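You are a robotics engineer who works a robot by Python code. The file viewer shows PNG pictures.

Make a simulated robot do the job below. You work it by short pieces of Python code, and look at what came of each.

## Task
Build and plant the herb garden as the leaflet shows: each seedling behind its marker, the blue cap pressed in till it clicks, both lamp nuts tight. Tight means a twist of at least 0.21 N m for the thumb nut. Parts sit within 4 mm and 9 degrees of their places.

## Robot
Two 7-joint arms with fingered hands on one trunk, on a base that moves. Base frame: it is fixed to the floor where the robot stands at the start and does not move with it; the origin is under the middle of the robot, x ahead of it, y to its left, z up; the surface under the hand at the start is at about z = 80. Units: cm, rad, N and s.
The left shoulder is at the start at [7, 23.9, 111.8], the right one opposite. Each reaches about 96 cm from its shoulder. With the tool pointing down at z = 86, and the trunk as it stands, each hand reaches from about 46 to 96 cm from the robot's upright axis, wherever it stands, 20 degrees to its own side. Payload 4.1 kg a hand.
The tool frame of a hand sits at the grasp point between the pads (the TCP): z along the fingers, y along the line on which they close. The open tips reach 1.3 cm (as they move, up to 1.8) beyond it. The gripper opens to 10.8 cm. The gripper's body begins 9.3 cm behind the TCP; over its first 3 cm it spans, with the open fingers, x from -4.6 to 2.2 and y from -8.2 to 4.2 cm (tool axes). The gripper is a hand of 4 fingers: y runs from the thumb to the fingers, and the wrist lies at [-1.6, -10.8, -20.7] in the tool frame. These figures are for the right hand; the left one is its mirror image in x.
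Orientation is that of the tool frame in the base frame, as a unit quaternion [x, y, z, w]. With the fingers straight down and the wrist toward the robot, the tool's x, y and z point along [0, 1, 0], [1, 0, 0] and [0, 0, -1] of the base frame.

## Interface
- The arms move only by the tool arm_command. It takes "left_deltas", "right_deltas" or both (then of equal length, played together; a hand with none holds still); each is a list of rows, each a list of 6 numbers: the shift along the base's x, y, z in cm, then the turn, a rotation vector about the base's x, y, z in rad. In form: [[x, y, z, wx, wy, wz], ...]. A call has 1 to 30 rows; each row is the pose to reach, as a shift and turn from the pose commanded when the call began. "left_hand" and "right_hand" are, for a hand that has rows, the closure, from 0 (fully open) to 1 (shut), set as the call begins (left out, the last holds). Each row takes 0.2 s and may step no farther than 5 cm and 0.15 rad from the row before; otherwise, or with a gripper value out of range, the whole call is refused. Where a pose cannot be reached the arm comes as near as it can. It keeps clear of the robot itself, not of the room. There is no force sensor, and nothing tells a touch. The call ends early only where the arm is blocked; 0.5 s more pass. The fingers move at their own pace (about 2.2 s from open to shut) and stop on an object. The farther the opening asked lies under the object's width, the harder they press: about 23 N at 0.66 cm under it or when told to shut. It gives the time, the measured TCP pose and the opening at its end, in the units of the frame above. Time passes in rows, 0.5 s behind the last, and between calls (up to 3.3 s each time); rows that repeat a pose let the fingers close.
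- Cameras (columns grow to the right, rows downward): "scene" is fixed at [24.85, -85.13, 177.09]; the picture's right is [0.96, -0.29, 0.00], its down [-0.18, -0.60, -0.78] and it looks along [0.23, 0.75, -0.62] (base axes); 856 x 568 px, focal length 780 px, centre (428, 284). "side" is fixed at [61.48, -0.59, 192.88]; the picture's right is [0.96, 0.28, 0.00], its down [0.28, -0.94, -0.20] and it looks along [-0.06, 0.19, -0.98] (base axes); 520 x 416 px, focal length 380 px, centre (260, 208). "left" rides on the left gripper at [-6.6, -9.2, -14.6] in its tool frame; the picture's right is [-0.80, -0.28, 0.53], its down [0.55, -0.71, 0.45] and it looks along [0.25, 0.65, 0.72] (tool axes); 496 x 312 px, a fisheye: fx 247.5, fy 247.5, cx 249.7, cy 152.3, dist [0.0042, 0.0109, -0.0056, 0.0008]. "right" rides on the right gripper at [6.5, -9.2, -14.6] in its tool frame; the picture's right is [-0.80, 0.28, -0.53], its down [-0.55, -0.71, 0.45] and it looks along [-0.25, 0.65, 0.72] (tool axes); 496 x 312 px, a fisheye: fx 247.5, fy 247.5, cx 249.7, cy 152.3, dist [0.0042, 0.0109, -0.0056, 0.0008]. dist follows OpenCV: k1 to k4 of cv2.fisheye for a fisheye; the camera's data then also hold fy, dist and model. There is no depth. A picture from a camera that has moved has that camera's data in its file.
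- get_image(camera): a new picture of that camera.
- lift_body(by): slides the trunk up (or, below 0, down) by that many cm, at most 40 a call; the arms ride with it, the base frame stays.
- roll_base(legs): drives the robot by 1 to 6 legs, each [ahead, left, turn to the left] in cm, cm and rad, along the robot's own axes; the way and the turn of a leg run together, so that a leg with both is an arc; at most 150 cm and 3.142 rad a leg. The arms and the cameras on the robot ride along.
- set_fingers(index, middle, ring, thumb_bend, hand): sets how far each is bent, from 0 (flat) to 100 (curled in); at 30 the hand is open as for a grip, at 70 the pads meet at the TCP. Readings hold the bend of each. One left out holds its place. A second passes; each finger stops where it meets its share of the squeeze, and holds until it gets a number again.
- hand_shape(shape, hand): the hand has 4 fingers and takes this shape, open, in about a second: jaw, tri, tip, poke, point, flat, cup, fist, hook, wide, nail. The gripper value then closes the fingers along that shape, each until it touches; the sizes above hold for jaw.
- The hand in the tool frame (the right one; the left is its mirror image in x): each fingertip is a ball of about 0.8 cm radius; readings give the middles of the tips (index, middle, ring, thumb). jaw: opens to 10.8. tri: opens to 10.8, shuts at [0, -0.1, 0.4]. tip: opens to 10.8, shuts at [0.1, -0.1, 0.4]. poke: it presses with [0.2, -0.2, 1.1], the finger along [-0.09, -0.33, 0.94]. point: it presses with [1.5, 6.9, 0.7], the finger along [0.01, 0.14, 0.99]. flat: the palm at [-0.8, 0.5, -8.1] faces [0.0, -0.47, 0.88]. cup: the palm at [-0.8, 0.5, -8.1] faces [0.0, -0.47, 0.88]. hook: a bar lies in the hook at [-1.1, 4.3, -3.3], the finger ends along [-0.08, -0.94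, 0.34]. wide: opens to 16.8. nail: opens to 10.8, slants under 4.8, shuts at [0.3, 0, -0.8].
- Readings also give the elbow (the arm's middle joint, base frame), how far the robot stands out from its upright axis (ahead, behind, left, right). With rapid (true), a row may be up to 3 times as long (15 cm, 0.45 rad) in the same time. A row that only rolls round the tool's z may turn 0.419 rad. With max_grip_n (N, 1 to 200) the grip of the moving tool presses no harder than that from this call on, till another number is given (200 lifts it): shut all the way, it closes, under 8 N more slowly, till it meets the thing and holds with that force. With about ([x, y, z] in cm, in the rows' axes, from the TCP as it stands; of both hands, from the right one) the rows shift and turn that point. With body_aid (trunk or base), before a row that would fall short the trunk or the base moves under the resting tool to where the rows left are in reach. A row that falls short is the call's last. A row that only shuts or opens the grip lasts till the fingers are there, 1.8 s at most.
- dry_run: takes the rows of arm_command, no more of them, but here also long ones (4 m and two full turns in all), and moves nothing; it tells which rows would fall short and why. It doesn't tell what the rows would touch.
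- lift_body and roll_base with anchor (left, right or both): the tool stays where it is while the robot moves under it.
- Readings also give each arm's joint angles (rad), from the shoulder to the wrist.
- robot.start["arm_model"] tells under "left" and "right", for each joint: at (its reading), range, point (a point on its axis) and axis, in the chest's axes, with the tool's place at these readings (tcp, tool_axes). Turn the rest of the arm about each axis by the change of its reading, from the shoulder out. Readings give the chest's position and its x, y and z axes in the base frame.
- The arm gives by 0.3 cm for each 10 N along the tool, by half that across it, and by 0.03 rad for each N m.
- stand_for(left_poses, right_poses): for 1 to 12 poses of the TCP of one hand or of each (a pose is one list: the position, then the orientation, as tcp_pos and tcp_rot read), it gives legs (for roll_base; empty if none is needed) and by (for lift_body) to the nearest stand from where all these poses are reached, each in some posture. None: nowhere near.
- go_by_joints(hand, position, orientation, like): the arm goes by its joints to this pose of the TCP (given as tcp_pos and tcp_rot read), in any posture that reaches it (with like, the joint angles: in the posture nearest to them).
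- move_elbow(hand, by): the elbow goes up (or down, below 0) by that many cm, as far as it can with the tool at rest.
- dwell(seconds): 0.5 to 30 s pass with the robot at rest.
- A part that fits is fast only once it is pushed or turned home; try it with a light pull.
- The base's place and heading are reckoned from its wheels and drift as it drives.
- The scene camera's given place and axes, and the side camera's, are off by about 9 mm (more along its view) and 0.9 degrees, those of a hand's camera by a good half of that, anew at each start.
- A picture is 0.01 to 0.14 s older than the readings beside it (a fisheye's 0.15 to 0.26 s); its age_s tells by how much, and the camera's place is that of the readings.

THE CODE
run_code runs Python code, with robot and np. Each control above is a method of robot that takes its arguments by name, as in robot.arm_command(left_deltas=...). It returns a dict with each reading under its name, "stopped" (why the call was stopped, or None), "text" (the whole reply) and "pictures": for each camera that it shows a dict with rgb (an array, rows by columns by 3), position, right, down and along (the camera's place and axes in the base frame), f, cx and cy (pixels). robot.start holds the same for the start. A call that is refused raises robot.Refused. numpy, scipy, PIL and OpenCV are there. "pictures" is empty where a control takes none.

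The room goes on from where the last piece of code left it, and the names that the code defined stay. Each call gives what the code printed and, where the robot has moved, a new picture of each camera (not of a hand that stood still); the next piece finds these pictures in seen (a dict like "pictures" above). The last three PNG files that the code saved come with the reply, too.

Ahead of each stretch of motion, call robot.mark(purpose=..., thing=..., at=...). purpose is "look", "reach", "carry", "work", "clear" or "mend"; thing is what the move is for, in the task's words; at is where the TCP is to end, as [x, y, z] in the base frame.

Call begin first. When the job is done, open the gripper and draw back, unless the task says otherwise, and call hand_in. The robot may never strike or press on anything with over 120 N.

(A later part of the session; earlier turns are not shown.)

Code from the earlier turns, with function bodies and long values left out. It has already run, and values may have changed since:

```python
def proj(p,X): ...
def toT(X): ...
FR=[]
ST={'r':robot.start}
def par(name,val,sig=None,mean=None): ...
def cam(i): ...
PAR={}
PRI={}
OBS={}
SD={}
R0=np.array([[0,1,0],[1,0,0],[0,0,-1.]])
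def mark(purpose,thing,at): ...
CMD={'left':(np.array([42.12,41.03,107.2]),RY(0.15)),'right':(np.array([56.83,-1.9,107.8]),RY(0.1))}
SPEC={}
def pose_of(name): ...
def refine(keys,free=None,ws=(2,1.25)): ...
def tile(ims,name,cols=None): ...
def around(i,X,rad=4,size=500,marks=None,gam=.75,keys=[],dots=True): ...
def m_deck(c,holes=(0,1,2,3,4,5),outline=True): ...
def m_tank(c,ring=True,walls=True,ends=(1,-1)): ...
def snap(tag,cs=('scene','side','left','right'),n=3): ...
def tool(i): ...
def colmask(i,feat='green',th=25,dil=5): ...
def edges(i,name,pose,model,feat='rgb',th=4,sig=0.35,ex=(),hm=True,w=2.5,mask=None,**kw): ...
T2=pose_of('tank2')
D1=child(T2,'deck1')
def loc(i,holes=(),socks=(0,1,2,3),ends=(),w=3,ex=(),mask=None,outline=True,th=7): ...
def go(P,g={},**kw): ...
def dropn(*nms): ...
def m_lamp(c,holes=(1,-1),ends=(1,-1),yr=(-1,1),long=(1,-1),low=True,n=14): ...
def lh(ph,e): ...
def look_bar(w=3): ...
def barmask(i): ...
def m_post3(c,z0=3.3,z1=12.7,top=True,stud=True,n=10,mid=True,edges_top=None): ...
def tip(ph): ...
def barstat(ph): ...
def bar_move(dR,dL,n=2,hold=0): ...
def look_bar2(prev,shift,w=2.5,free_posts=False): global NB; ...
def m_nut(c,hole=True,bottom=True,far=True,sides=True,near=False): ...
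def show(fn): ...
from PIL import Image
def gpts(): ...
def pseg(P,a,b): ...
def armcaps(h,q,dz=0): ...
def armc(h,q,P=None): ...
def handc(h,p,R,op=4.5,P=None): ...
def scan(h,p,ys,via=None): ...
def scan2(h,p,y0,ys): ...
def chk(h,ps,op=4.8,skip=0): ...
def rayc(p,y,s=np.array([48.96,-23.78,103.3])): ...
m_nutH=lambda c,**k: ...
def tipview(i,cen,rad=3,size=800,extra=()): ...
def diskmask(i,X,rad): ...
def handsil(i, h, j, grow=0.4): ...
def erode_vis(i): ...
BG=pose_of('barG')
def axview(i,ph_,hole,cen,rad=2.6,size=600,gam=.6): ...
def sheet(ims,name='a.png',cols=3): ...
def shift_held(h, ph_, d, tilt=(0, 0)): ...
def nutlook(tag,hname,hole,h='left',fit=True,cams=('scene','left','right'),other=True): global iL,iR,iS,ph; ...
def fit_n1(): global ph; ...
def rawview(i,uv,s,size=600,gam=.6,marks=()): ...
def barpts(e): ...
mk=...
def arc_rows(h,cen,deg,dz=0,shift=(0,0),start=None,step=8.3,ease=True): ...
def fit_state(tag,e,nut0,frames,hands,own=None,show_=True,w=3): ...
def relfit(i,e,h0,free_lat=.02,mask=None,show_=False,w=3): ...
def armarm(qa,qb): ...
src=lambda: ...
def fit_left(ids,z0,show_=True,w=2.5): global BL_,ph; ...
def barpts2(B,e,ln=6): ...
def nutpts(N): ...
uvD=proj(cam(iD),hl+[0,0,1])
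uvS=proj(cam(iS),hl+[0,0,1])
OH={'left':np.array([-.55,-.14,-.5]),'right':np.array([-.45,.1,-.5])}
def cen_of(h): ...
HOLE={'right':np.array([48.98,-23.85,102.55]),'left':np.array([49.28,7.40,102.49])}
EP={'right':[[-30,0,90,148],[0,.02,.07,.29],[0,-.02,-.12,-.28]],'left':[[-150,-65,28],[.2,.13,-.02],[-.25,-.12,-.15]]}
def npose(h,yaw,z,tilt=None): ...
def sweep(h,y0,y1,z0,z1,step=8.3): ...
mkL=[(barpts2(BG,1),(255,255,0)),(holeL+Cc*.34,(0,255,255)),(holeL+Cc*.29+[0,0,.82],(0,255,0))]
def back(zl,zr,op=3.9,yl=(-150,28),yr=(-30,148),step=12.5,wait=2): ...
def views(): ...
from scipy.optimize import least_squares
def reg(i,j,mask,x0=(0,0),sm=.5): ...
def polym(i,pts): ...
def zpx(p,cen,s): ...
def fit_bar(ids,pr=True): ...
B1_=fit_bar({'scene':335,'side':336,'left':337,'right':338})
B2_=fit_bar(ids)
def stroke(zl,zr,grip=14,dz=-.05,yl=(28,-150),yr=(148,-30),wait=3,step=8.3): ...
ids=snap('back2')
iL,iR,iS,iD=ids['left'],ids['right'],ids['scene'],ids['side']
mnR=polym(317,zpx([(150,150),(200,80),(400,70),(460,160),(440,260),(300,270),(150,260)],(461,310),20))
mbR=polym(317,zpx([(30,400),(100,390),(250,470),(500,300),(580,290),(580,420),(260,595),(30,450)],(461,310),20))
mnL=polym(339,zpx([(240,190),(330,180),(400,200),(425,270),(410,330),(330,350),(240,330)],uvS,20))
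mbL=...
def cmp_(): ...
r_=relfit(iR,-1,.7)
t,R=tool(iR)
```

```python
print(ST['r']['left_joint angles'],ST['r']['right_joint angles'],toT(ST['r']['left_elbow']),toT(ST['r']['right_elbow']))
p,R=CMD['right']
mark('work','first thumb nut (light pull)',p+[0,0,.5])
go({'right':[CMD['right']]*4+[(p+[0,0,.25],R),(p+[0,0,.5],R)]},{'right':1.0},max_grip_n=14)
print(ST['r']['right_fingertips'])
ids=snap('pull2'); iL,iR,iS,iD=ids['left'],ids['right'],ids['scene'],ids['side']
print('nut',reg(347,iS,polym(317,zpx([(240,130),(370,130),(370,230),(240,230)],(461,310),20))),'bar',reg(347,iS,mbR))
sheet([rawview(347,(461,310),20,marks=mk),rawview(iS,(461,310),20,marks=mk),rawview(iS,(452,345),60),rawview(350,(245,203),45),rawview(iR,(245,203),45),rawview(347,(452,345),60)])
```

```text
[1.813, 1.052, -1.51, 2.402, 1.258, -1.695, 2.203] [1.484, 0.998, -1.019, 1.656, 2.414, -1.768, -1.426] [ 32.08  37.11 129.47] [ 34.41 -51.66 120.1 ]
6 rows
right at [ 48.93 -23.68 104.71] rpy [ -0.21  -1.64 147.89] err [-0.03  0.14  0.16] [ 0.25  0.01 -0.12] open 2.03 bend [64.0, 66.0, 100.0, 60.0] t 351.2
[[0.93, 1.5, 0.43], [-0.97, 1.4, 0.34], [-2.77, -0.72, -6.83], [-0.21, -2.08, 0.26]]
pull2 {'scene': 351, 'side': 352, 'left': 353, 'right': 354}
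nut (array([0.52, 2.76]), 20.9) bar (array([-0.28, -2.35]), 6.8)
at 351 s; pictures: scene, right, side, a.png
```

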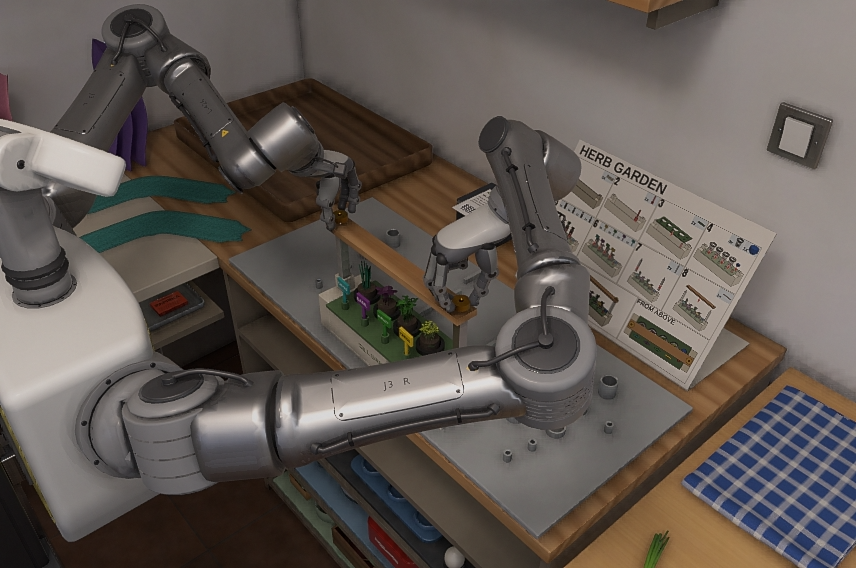

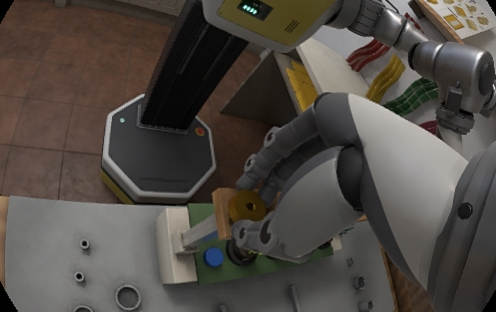

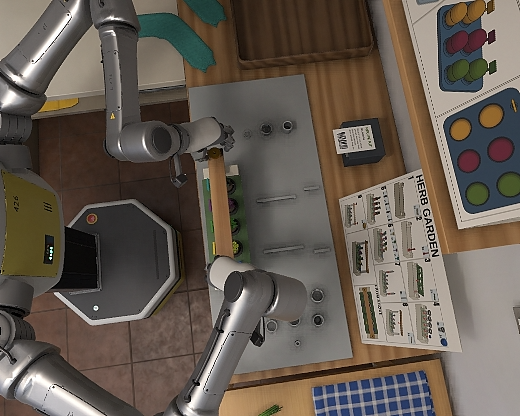

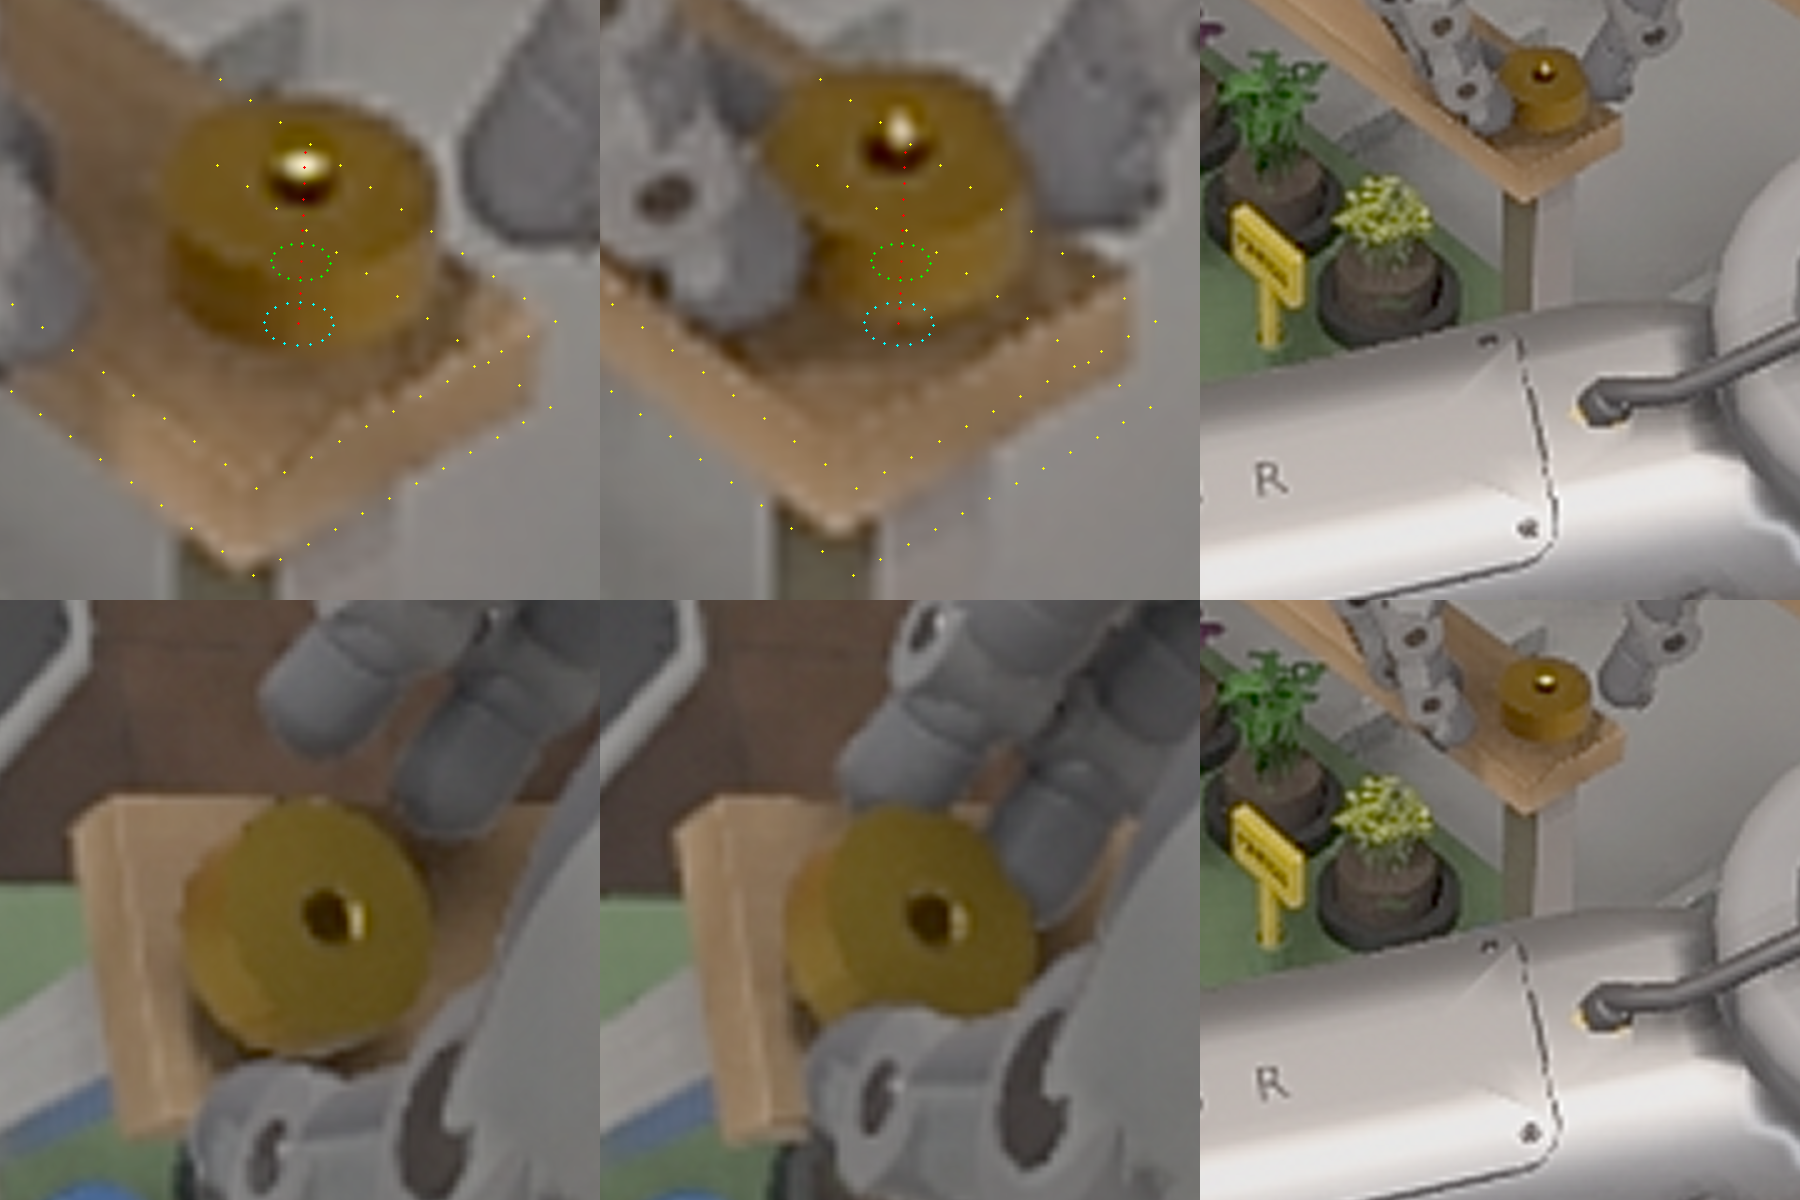

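```python
def stroke(zl,zr,grip=14,dz=-.05,yl=(28,-150),yr=(148,-30),wait=3,step=8.5,pre=None):
    P={'left':[CMD['left']]*wait+[npose('left',yl[0],zl)]+sweep('left',yl[0],yl[1],zl,zl+dz,step),
       'right':[CMD['right']]*wait+[npose('right',yr[0],zr)]+sweep('right',yr[0],yr[1],zr,zr+dz,step)}
    if pre: P['right'][:wait]=pre
    mark('work','both thumb nuts',P['right'][-1][0])
    r=go(P,{'right':1.0,'left':1.0},max_grip_n=grip)
    print(np.array(r['left_fingertips'])[[0,1,3]].tolist(),np.array(r['right_fingertips'])[[0,1,3]].tolist())
    return r
stroke(103.9,103.85,pre=[npose('right',148,z) for z in (104.3,104.05,103.9)])
ids=snap('stroke3',('left','right')); r_=relfit(ids['left'],1,.7)
back(104.05,103.98)
ids=snap('back3'); iL,iR,iS,iD=ids['left'],ids['right'],ids['scene'],ids['side']
cmp_()
r_=relfit(iR,-1,.7); t,R=tool(iR); print('right: nut in hand',(R@R0.T).T@(r_[1]()[0]-t))
print(ST['r']['left_joint angles'],ST['r']['right_joint angles'],toT(ST['r']['left_elbow']),toT(ST['r']['right_elbow']))
```

```text
26 rows
left at [ 49.15   6.54 103.94] rpy [   0.02   -2.65 -150.25] err [ 0.06 -0.22  0.09] [-0.4   0.05 -0.24] open 0.08 bend [71.0, 73.0, 100.0, 68.0] t 356.9
right at [ 49.16 -23.93 104.11] rpy [  0.41  -1.6  -30.01] err [0.06 0.27 0.31] [ 0.3  -0.29  0.01] open 1.89 bend [65.0, 67.0, 100.0, 59.0] t 356.9
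[[-0.86, 0.17, 0.35], [0.94, -0.11, 0.06], [-0.12, -0.62, 0.12]] [[0.93, 1.48, 0.41], [-0.84, 1.25, 0.26], [-0.21, -2.08, 0.26]]
stroke3 {'left': 355, 'right': 356}
355 rms 1.30 1.77 rel [ 0.02 -0.01  1.07] tilt [0.44 1.42] sd [0.02 0.02 0.07] hole [ 49.2    7.2  102.49]
18 rows
left at [ 49.5    8.22 103.9 ] rpy [-0.03 -2.32 27.21] err [-0.16  0.59 -0.15] [ 0.2   0.19 -0.78] open 4.03 bend [55.0, 55.0, 95.0, 56.0] t 361.9
right at [ 48.96 -23.59 104.04] rpy [  0.44  -1.59 147.88] err [-0.    0.23  0.06] [-0.32  0.31 -0.11] open 3.91 bend [56.0, 56.0, 95.0, 56.0] t 361.9
back3 {'scene': 357, 'side': 358, 'left': 359, 'right': 360}
right nut (array([0.09, 4.54]), 20.8) bar (array([9.7 , 6.33]), 6.4) rel dy px -3.37
left nut (array([4.79, 2.14]), 19.5) bar (array([ 0.39, -0.08]), 15.1) rel dy px 2.24
360 rms 2.29 1.13 rel [0.   0.   0.87] tilt [-2.   -2.18] sd [0.02 0.02 0.07] hole [ 49.15 -24.16 102.55]
right: nut in hand [-0.44  0.39 -0.53]
[1.838, 1.066, -1.559, 2.409, 1.246, -1.653, 2.192] [1.489, 0.997, -1.038, 1.653, 2.41, -1.765, -1.431] [ 31.91  37.39 130.22] [ 34.29 -51.54 120.59]
at 362 s; pictures: scene, right, left, side, a.png
```

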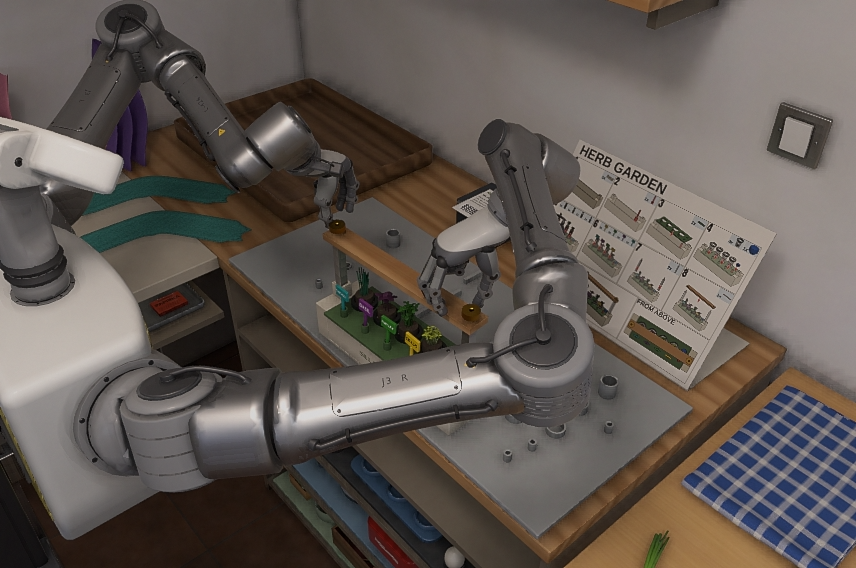

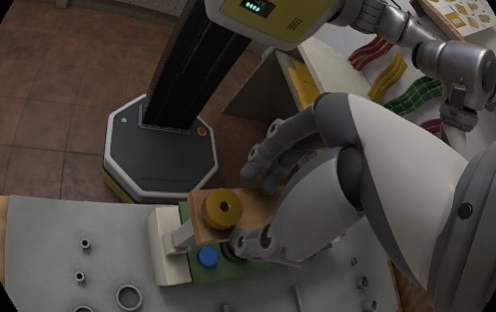

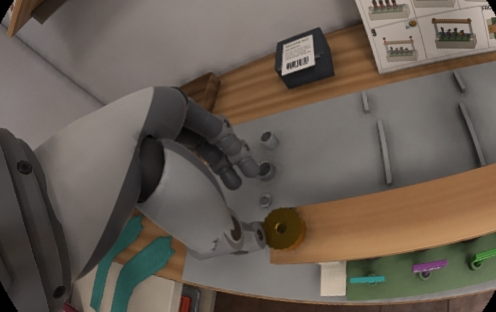

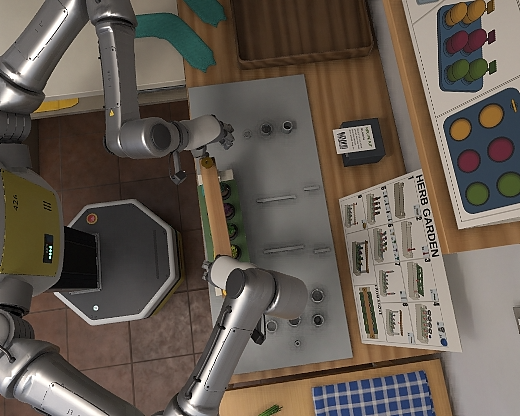

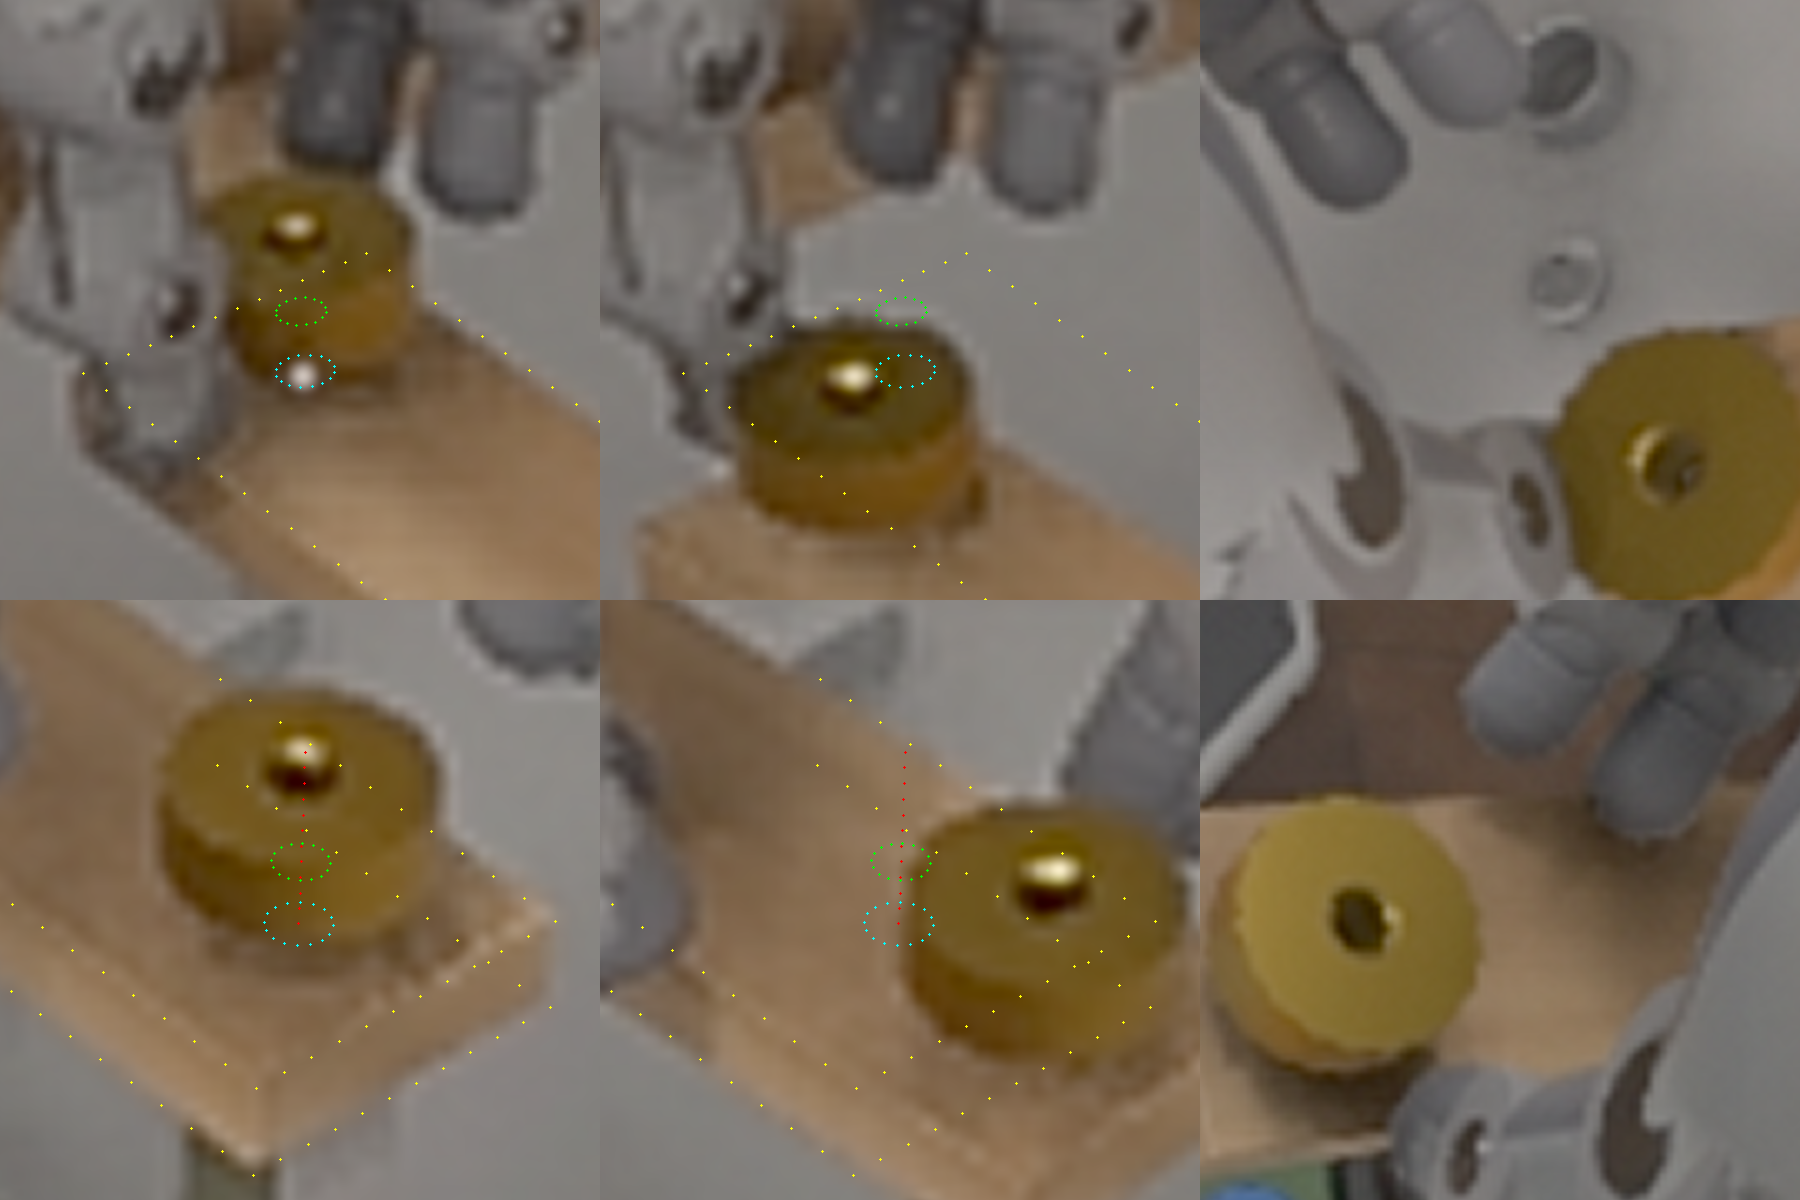

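```python
def full(i,s=2,gam=.7): return Image.fromarray(np.uint8(255*(FR[i]['rgb']/255.)**gam)).resize((int(FR[i]['rgb'].shape[1]*s),int(FR[i]['rgb'].shape[0]*s)),Image.LANCZOS)
ids2=snap('after_mishap'); print(ST['r']['text'][:1500])
sheet([full(355,1.8),full(356,1.8),full(ids2['left'],1.8),full(ids2['right'],1.8)],'a.png',2)
sheet([rawview(352,(232,225),75,900),rawview(ids2['side'],(232,225),75,900)],'b.png',2)
sheet([rawview(347,(400,310),115,900),rawview(ids2['scene'],(400,310),115,900)],'c.png',2)
for i in(355,356,ids2['left'],ids2['right']): print(i,toT(FR[i]['tcp']) if 'tcp' in FR[i] else None,FR[i]['tips'])
```

```text
after_mishap {'scene': 361, 'side': 362, 'left': 363, 'right': 364}
time: 361.9
left_tcp_pos: [41.88, 27.64, 103.9]
left_tcp_rot: [0.332, 0.943, 0.019, 0.007]
left_opening: 4.03
left_shape: tri
left_bend: [55.0, 55.0, 95.0, 56.0]
left_fingertips: [[-0.88, 2.78, 0.38], [1.01, 2.76, 0.31], [2.68, -0.71, -6.02], [0.23, -2.61, 0.3]]
left_joint angles: [1.838, 1.066, -1.559, 2.409, 1.246, -1.653, 2.192]
left_elbow: [13.94, 47.14, 130.22]
right_tcp_pos: [54.32, -1.64, 104.04]
right_tcp_rot: [-0.655, 0.755, 0.008, -0.012]
right_opening: 3.91
right_shape: tri
right_bend: [56.0, 56.0, 95.0, 56.0]
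right_fingertips: [[1.0, 2.74, 0.42], [-0.91, 2.74, 0.46], [-2.67, -0.76, -5.97], [-0.18, -2.8, 0.28]]
right_joint angles: [1.489, 0.997, -1.038, 1.653, 2.41, -1.765, -1.431]
right_elbow: [52.29, -33.14, 120.59]
left joints allow a turn about the tool's z of: [4.887, -1.92]
right joints allow a turn about the tool's z of: [5.061, -1.745]
trunk travel left (down, up): [-63.5, 30.5]
robot x, y, heading: [-3.0, -8.53, 0.421]
stands out: [71.6, 28.9, 51.8, 52.4]
chest position: [-2.34, -8.04, 112.7]
chest axes: [[0.913, 0.4079, -0.004], [-0.4079, 0.913, -0.0021], [0.0028, 0.0035, 1.0]]
355 [ 47.56 -14.01 103.94] [[-0.86  0.17  0.35]
 [ 0.94 -0.11  0.06]
 [ 2.63 -0.43 -7.1 ]
 [-0.12 -0.62  0.12]]
356 [ 35.17 -41.86 104.11] [[ 0.93  1.48  0.41]
 [-0.84  1.25  0.26]
 [-2.61 -0.42 -7.14]
 [-0.21 -2.08  0.26]]
363 [ 48.56 -12.63 103.9 ] [[-0.88  2.78  0.38]
 [ 1.01  2.76  0.31]
 [ 2.68 -0.71 -6.02]
 [ 0.23 -2.61  0.3 ]]
364 [ 35.13 -41.47 104.04] [[ 1.    2.74  0.42]
 [-0.91  2.74  0.46]
 [-2.67 -0.76 -5.97]
 [-0.18 -2.8   0.28]]
at 362 s; pictures: a.png, b.png, c.png
```

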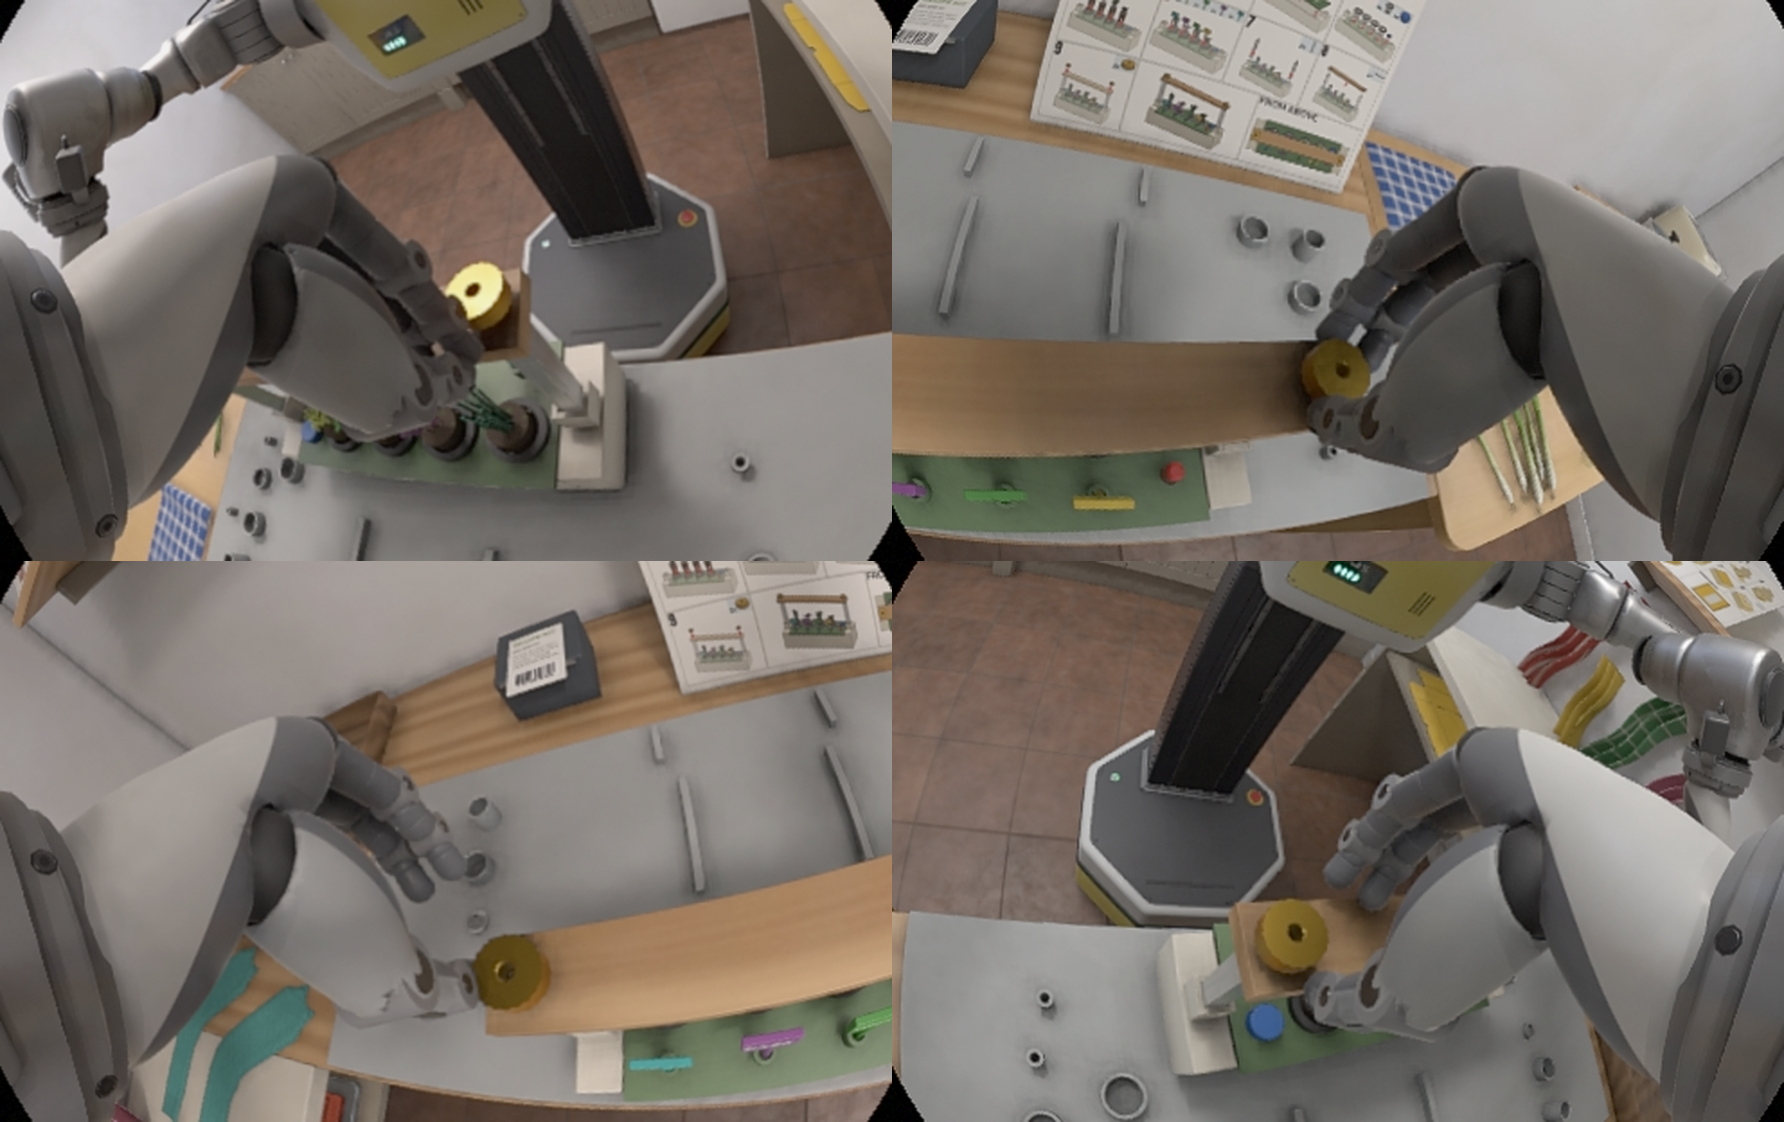

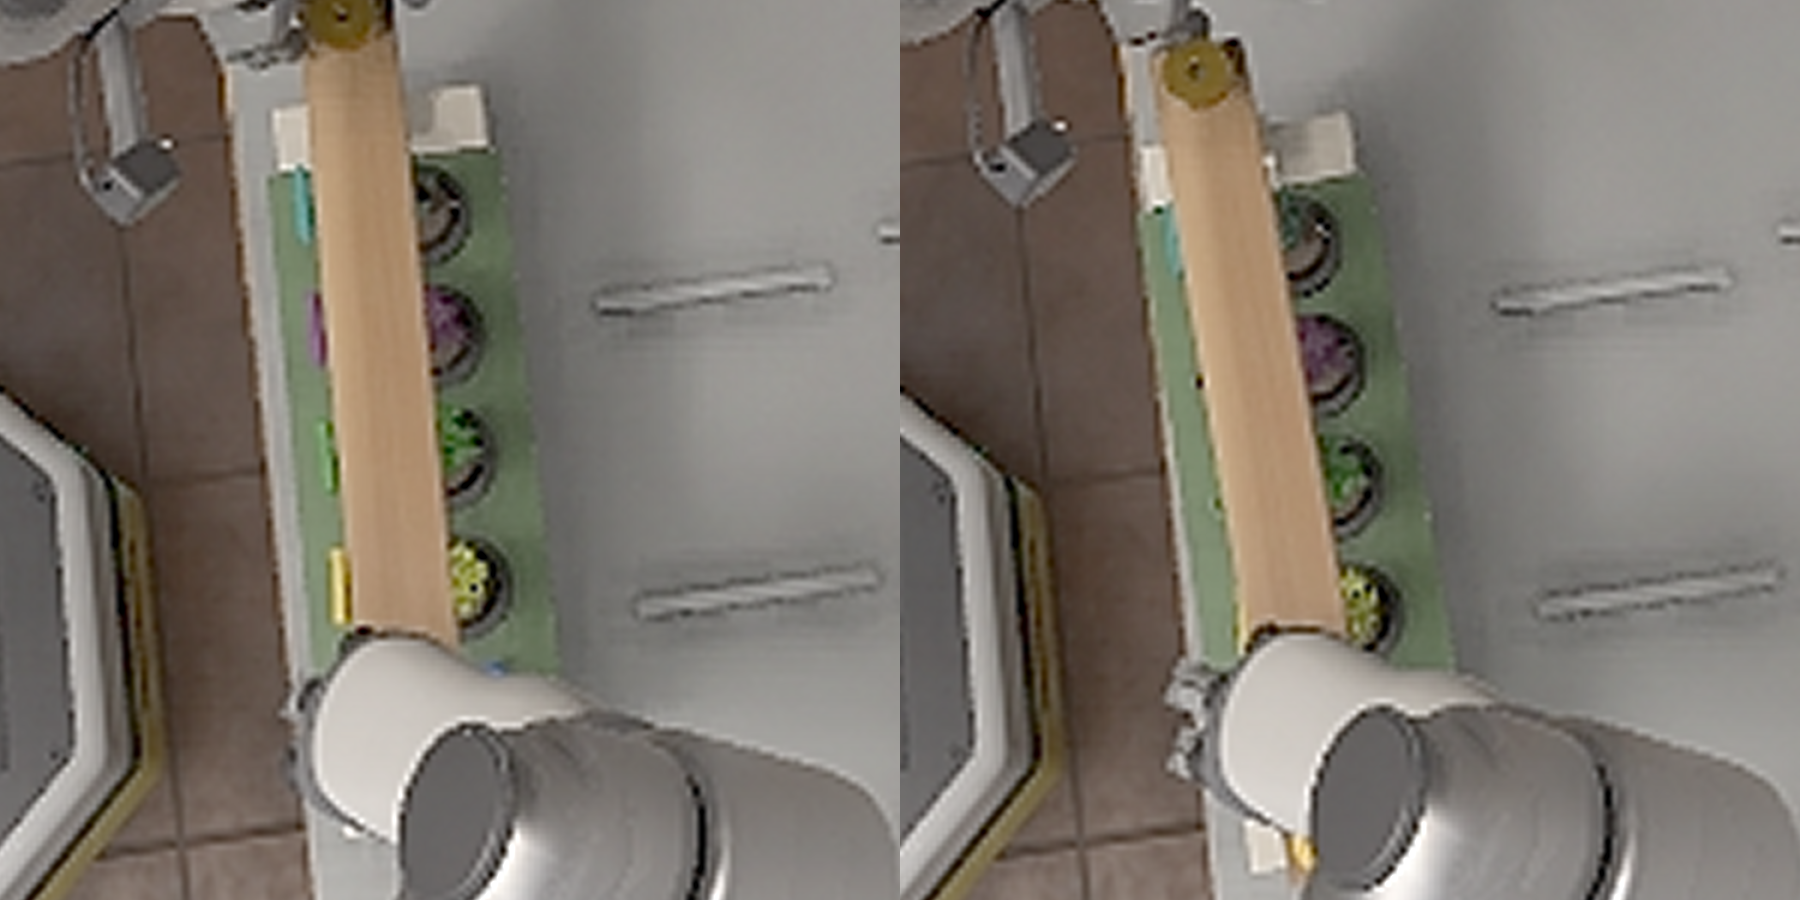

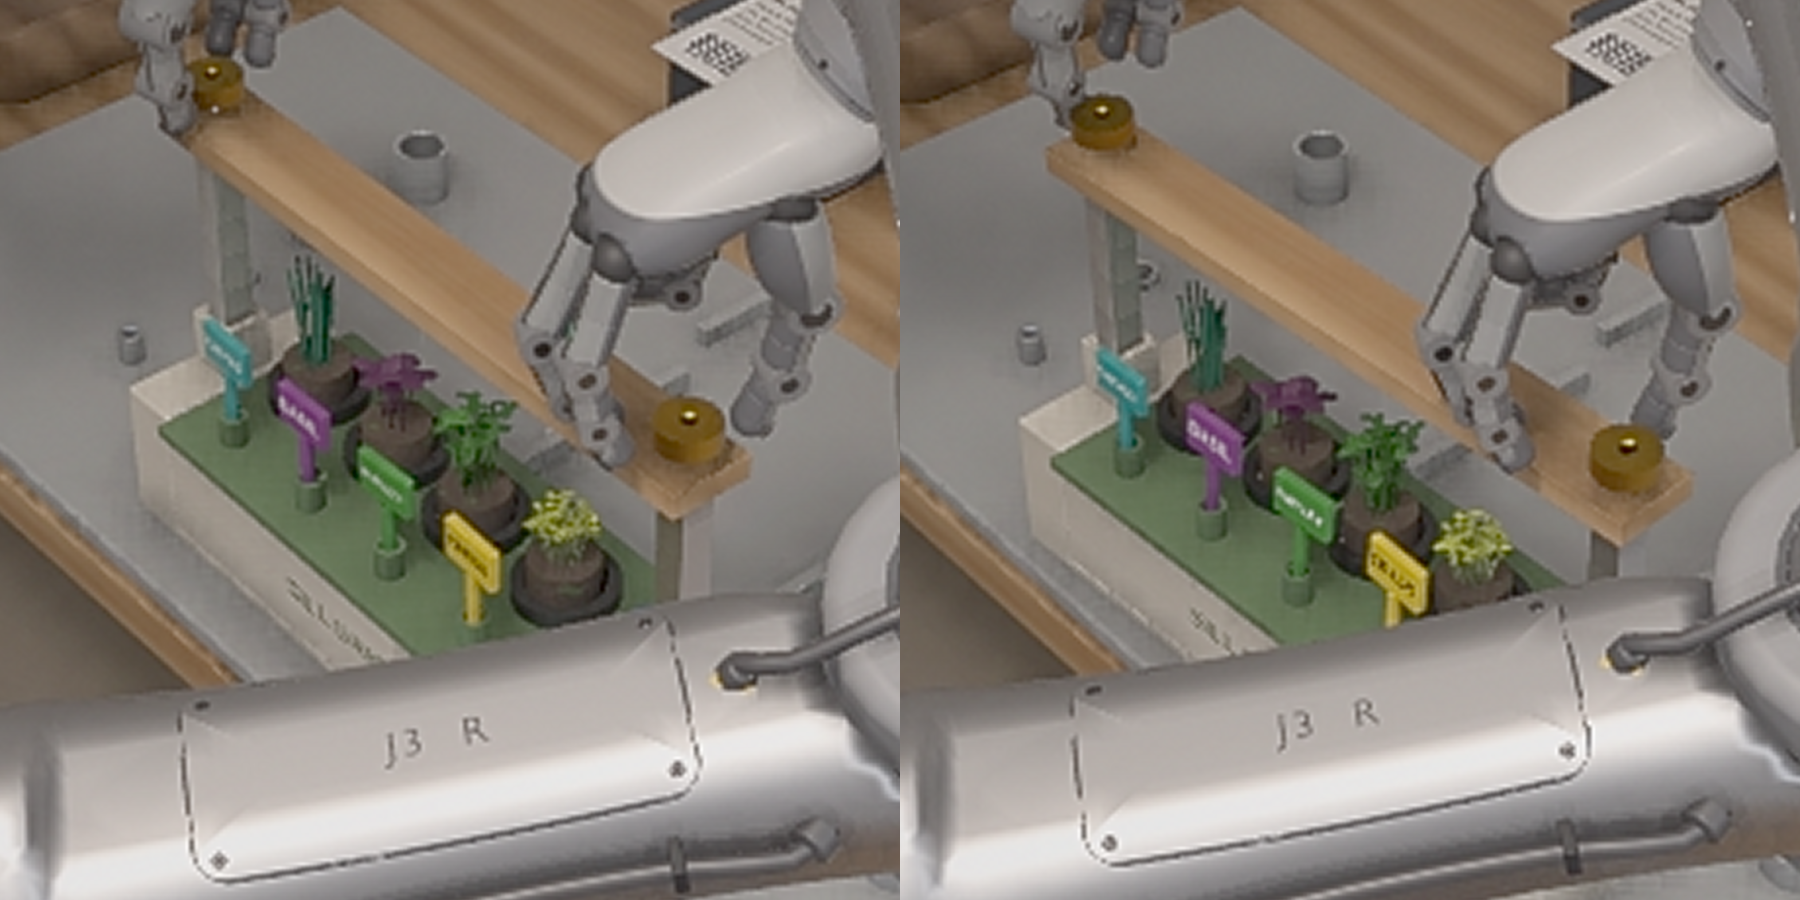

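```python
ids=ids2; iL,iR,iS,iD=ids['left'],ids['right'],ids['scene'],ids['side']
print(PAR['deck1'],PAR['tank2'],PRI['deck1'][1],PRI['tank2'][1])
uvL=(337.3,226.5); uvR=(471.5,312.)
sheet([rawview(iS,(337,228),16),rawview(iS,(471,313),16),rawview(iL,(284,230),36),rawview(347,(340,220),16),rawview(347,(461,306),16),rawview(iR,(222,212),36)])
# rough places from the holes
from numpy.linalg import lstsq
def tri_px(obs):
    f=lambda X: np.concatenate([proj(cam(i),X)-np.array(uv) for i,uv in obs])
    s=least_squares(f,[49,-8,104.]); return s.x,s.fun
```

```text
[-0.02 -0.03  7.2  -0.    0.01 -0.01] [49.16 -8.28 81.12 -0.   -0.   -0.01] [0.5  0.5  0.5  0.02 0.02 0.02] [2.  2.  0.1 0.  0.  0.1]
at 362 s; pictures: a.png
```

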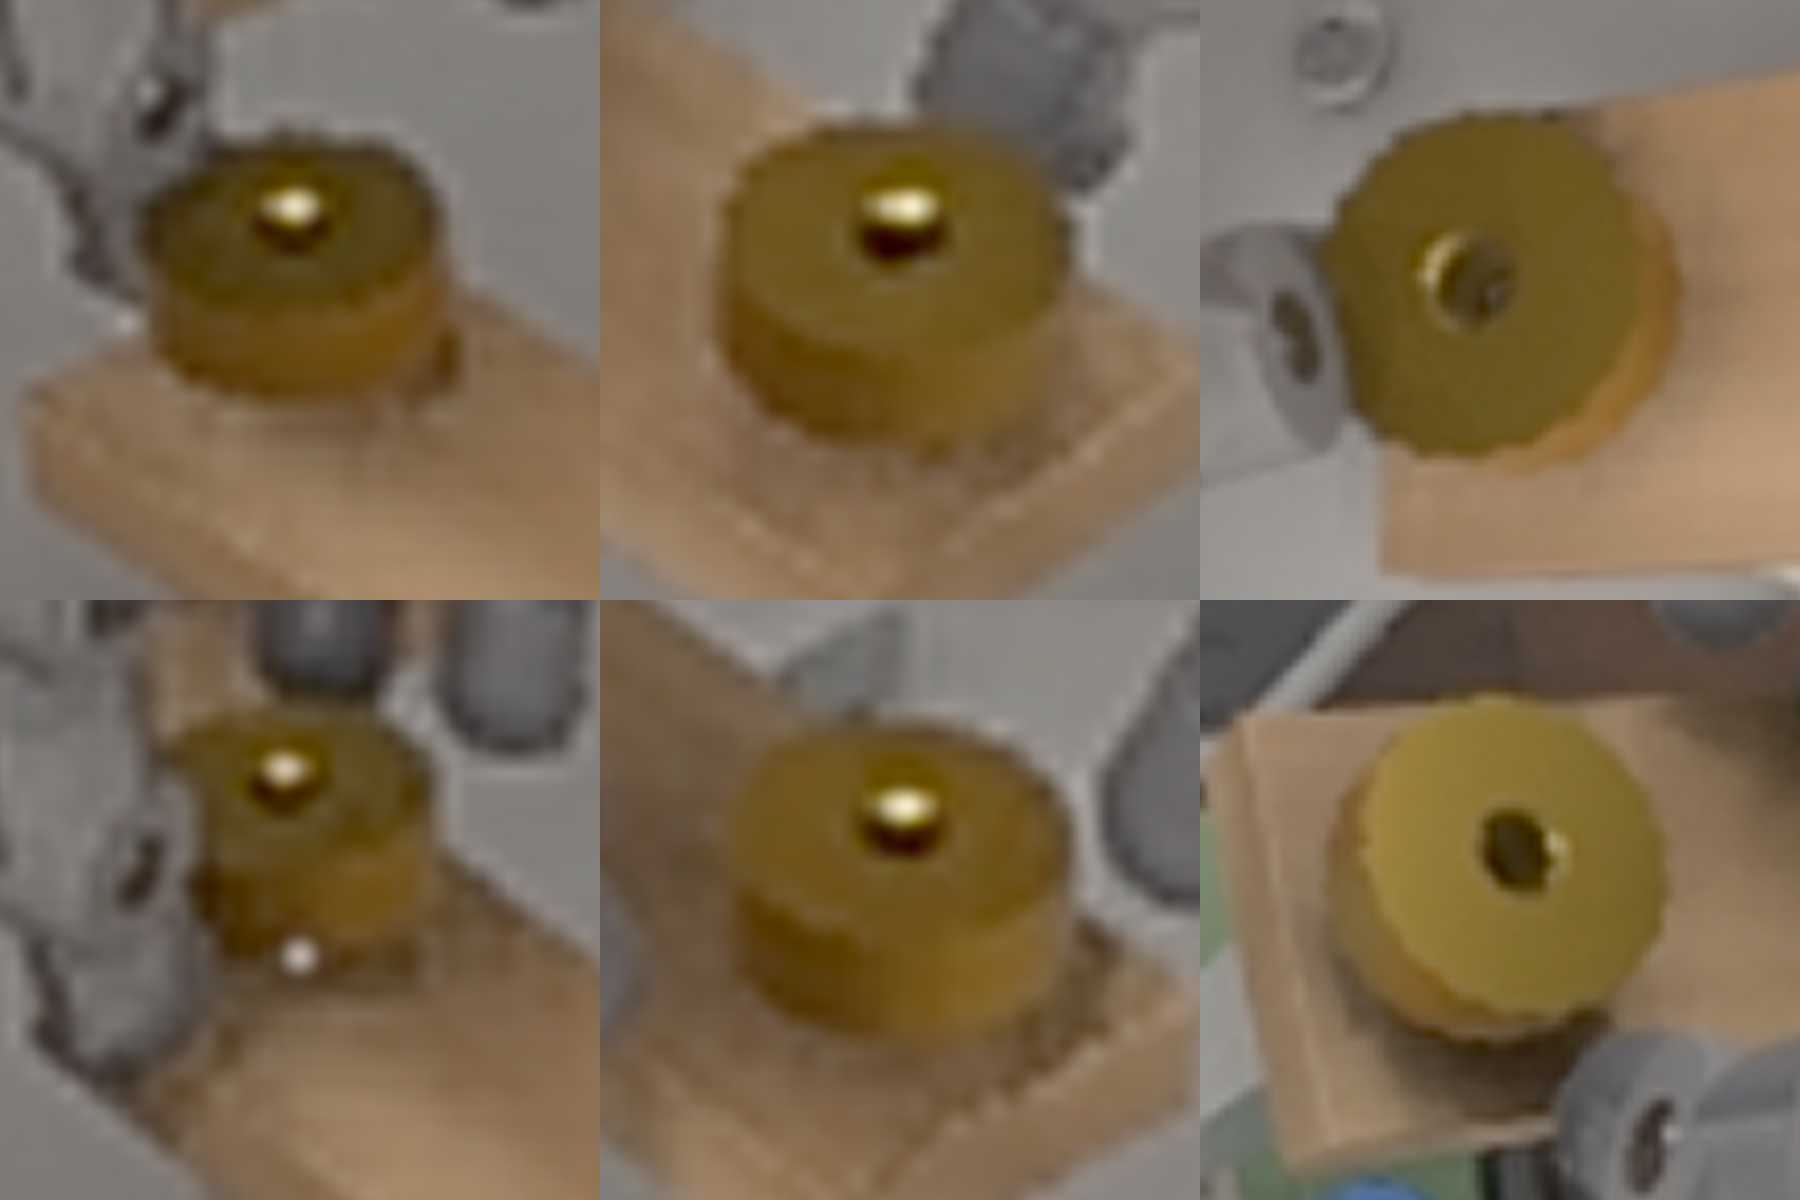

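```python
OLD={'tank2':PAR['tank2'].copy(),'barG':PAR['barG'].copy()}
OBS_old,SPEC_old=dict(OBS),dict(SPEC); OBS.clear(); SPEC.clear()
for i in (iL,iR): tool(i); PAR['f%d'%i][:]=0
nl,res1=tri_px([(iS,(336.7,223.6)),(iL,(280.6,227.6))]); nr,res2=tri_px([(iS,(471.1,309.0)),(iR,(224.0,206.2))])
print(nl,res1,nr,res2,np.linalg.norm(nl-nr))
yaw=np.arctan2(-(nl-nr)[0],(nl-nr)[1]); mid=(nl+nr)/2
PAR['barG'][:]=[mid[0],mid[1],102.52,0,0,yaw]; PRI['barG']=(PAR['barG'].copy(),np.array([.4,.4,.15,.01,.03,.02]))
PAR['tank2'][:2]=mid[:2]+[.2,.4]; PAR['tank2'][5]=yaw; PRI['tank2']=(PAR['tank2'].copy(),np.array([.6,.6,.08,.01,.03,.03]))
kb=[];kt=[]
for c,i in ids.items():
    m=np.zeros(FR[i]['rgb'].shape[:2],'u1')
    for h in('left','right'):
        if h!=c: m|=handsil(i,h,ids[h],.3)
    if c=='scene': m[340:]=1
    mm=m|diskmask(i,nl-[0,0,.5],1.8)|diskmask(i,nr-[0,0,.5],1.8)
    kb.append(edges(i,'barG',BG,m_lamp,w=4 if c in('left','right') else 2.5,th=3,holes=(),ends={'left':(1,),'right':(-1,)}.get(c,(1,-1)),mask=mm,n=40,low=c!='side'))
    kt.append(edges(i,'deck',D1,m_deck,feat='green',w=6 if c in('left','right') else 4,holes=(),mask=barmask(i)|m,th=7))
e=refine(kb,['barG'],ws=(3,2,1.5)); e2=refine(kt,['tank2'],ws=(4,3,2))
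for c,i in ids.items():
    m=np.zeros(FR[i]['rgb'].shape[:2],'u1')
    if c=='scene': m[340:]=1
    kt.append(edges(i,'tank',T2,m_tank,ring=False,w=2,ends={'right':(-1,)}.get(c,(1,)),walls=False,mask=colmask(i,th=14)|barmask(i)|m))
e=refine(kb+kt,['barG','tank2','f%d'%iL,'f%d'%iR],ws=(2,1.5,1.2))
for nm in('tank2','barG'): print(nm,PAR[nm][:3],np.degrees(PAR[nm][3:]),'was',OLD[nm][:3],np.degrees(OLD[nm][3:]))
print(e,'holes',lh(BG,1),lh(BG,-1),'tools',tool(iL)[0],tool(iR)[0])
t,R=T2(); print('holes in tank frame',R.T@(lh(BG,1)-t),R.T@(lh(BG,-1)-t))
tile([around(iS,np.array([48,-9,93]),22,900,keys=[k for k in kb+kt if k[0]==iS]),around(iD,np.array([48,-9,93]),22,900,keys=[k for k in kb+kt if k[0]==iD])],'a.png',2)
tile([around(iL,np.array([46,3,95]),14,900,keys=[k for k in kb+kt if k[0]==iL]),around(iR,np.array([49,-25,95]),14,900,keys=[k for k in kb+kt if k[0]==iR])],'b.png',2)
```

```text
[ 47.07   4.91 104.49] [ 0.73  0.02 -0.17  0.21] [ 49.11 -26.12 104.09] [ 1.6   1.73  1.05 -0.41] 31.09770767707453
tank2 [48.42 -9.69 81.17] [-0.15 -0.73  2.67] was [49.16 -8.28 81.12] [-0.15 -0.03 -0.54]
barG [ 48.06 -10.41 102.6 ] [-0.   -3.81  3.55] was [ 49.11  -8.21 102.52] [-0.1   0.14 -0.57]
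1.0439320560616023 holes [ 47.1    5.18 102.53] [ 49.03 -25.99 102.66] tools [ 49.64   8.4  103.75] [ 48.78 -23.48 104.05]
holes in tank frame [-0.36 14.84 21.41] [  0.11 -16.38  21.44]
at 362 s; pictures: a.png, b.png
```

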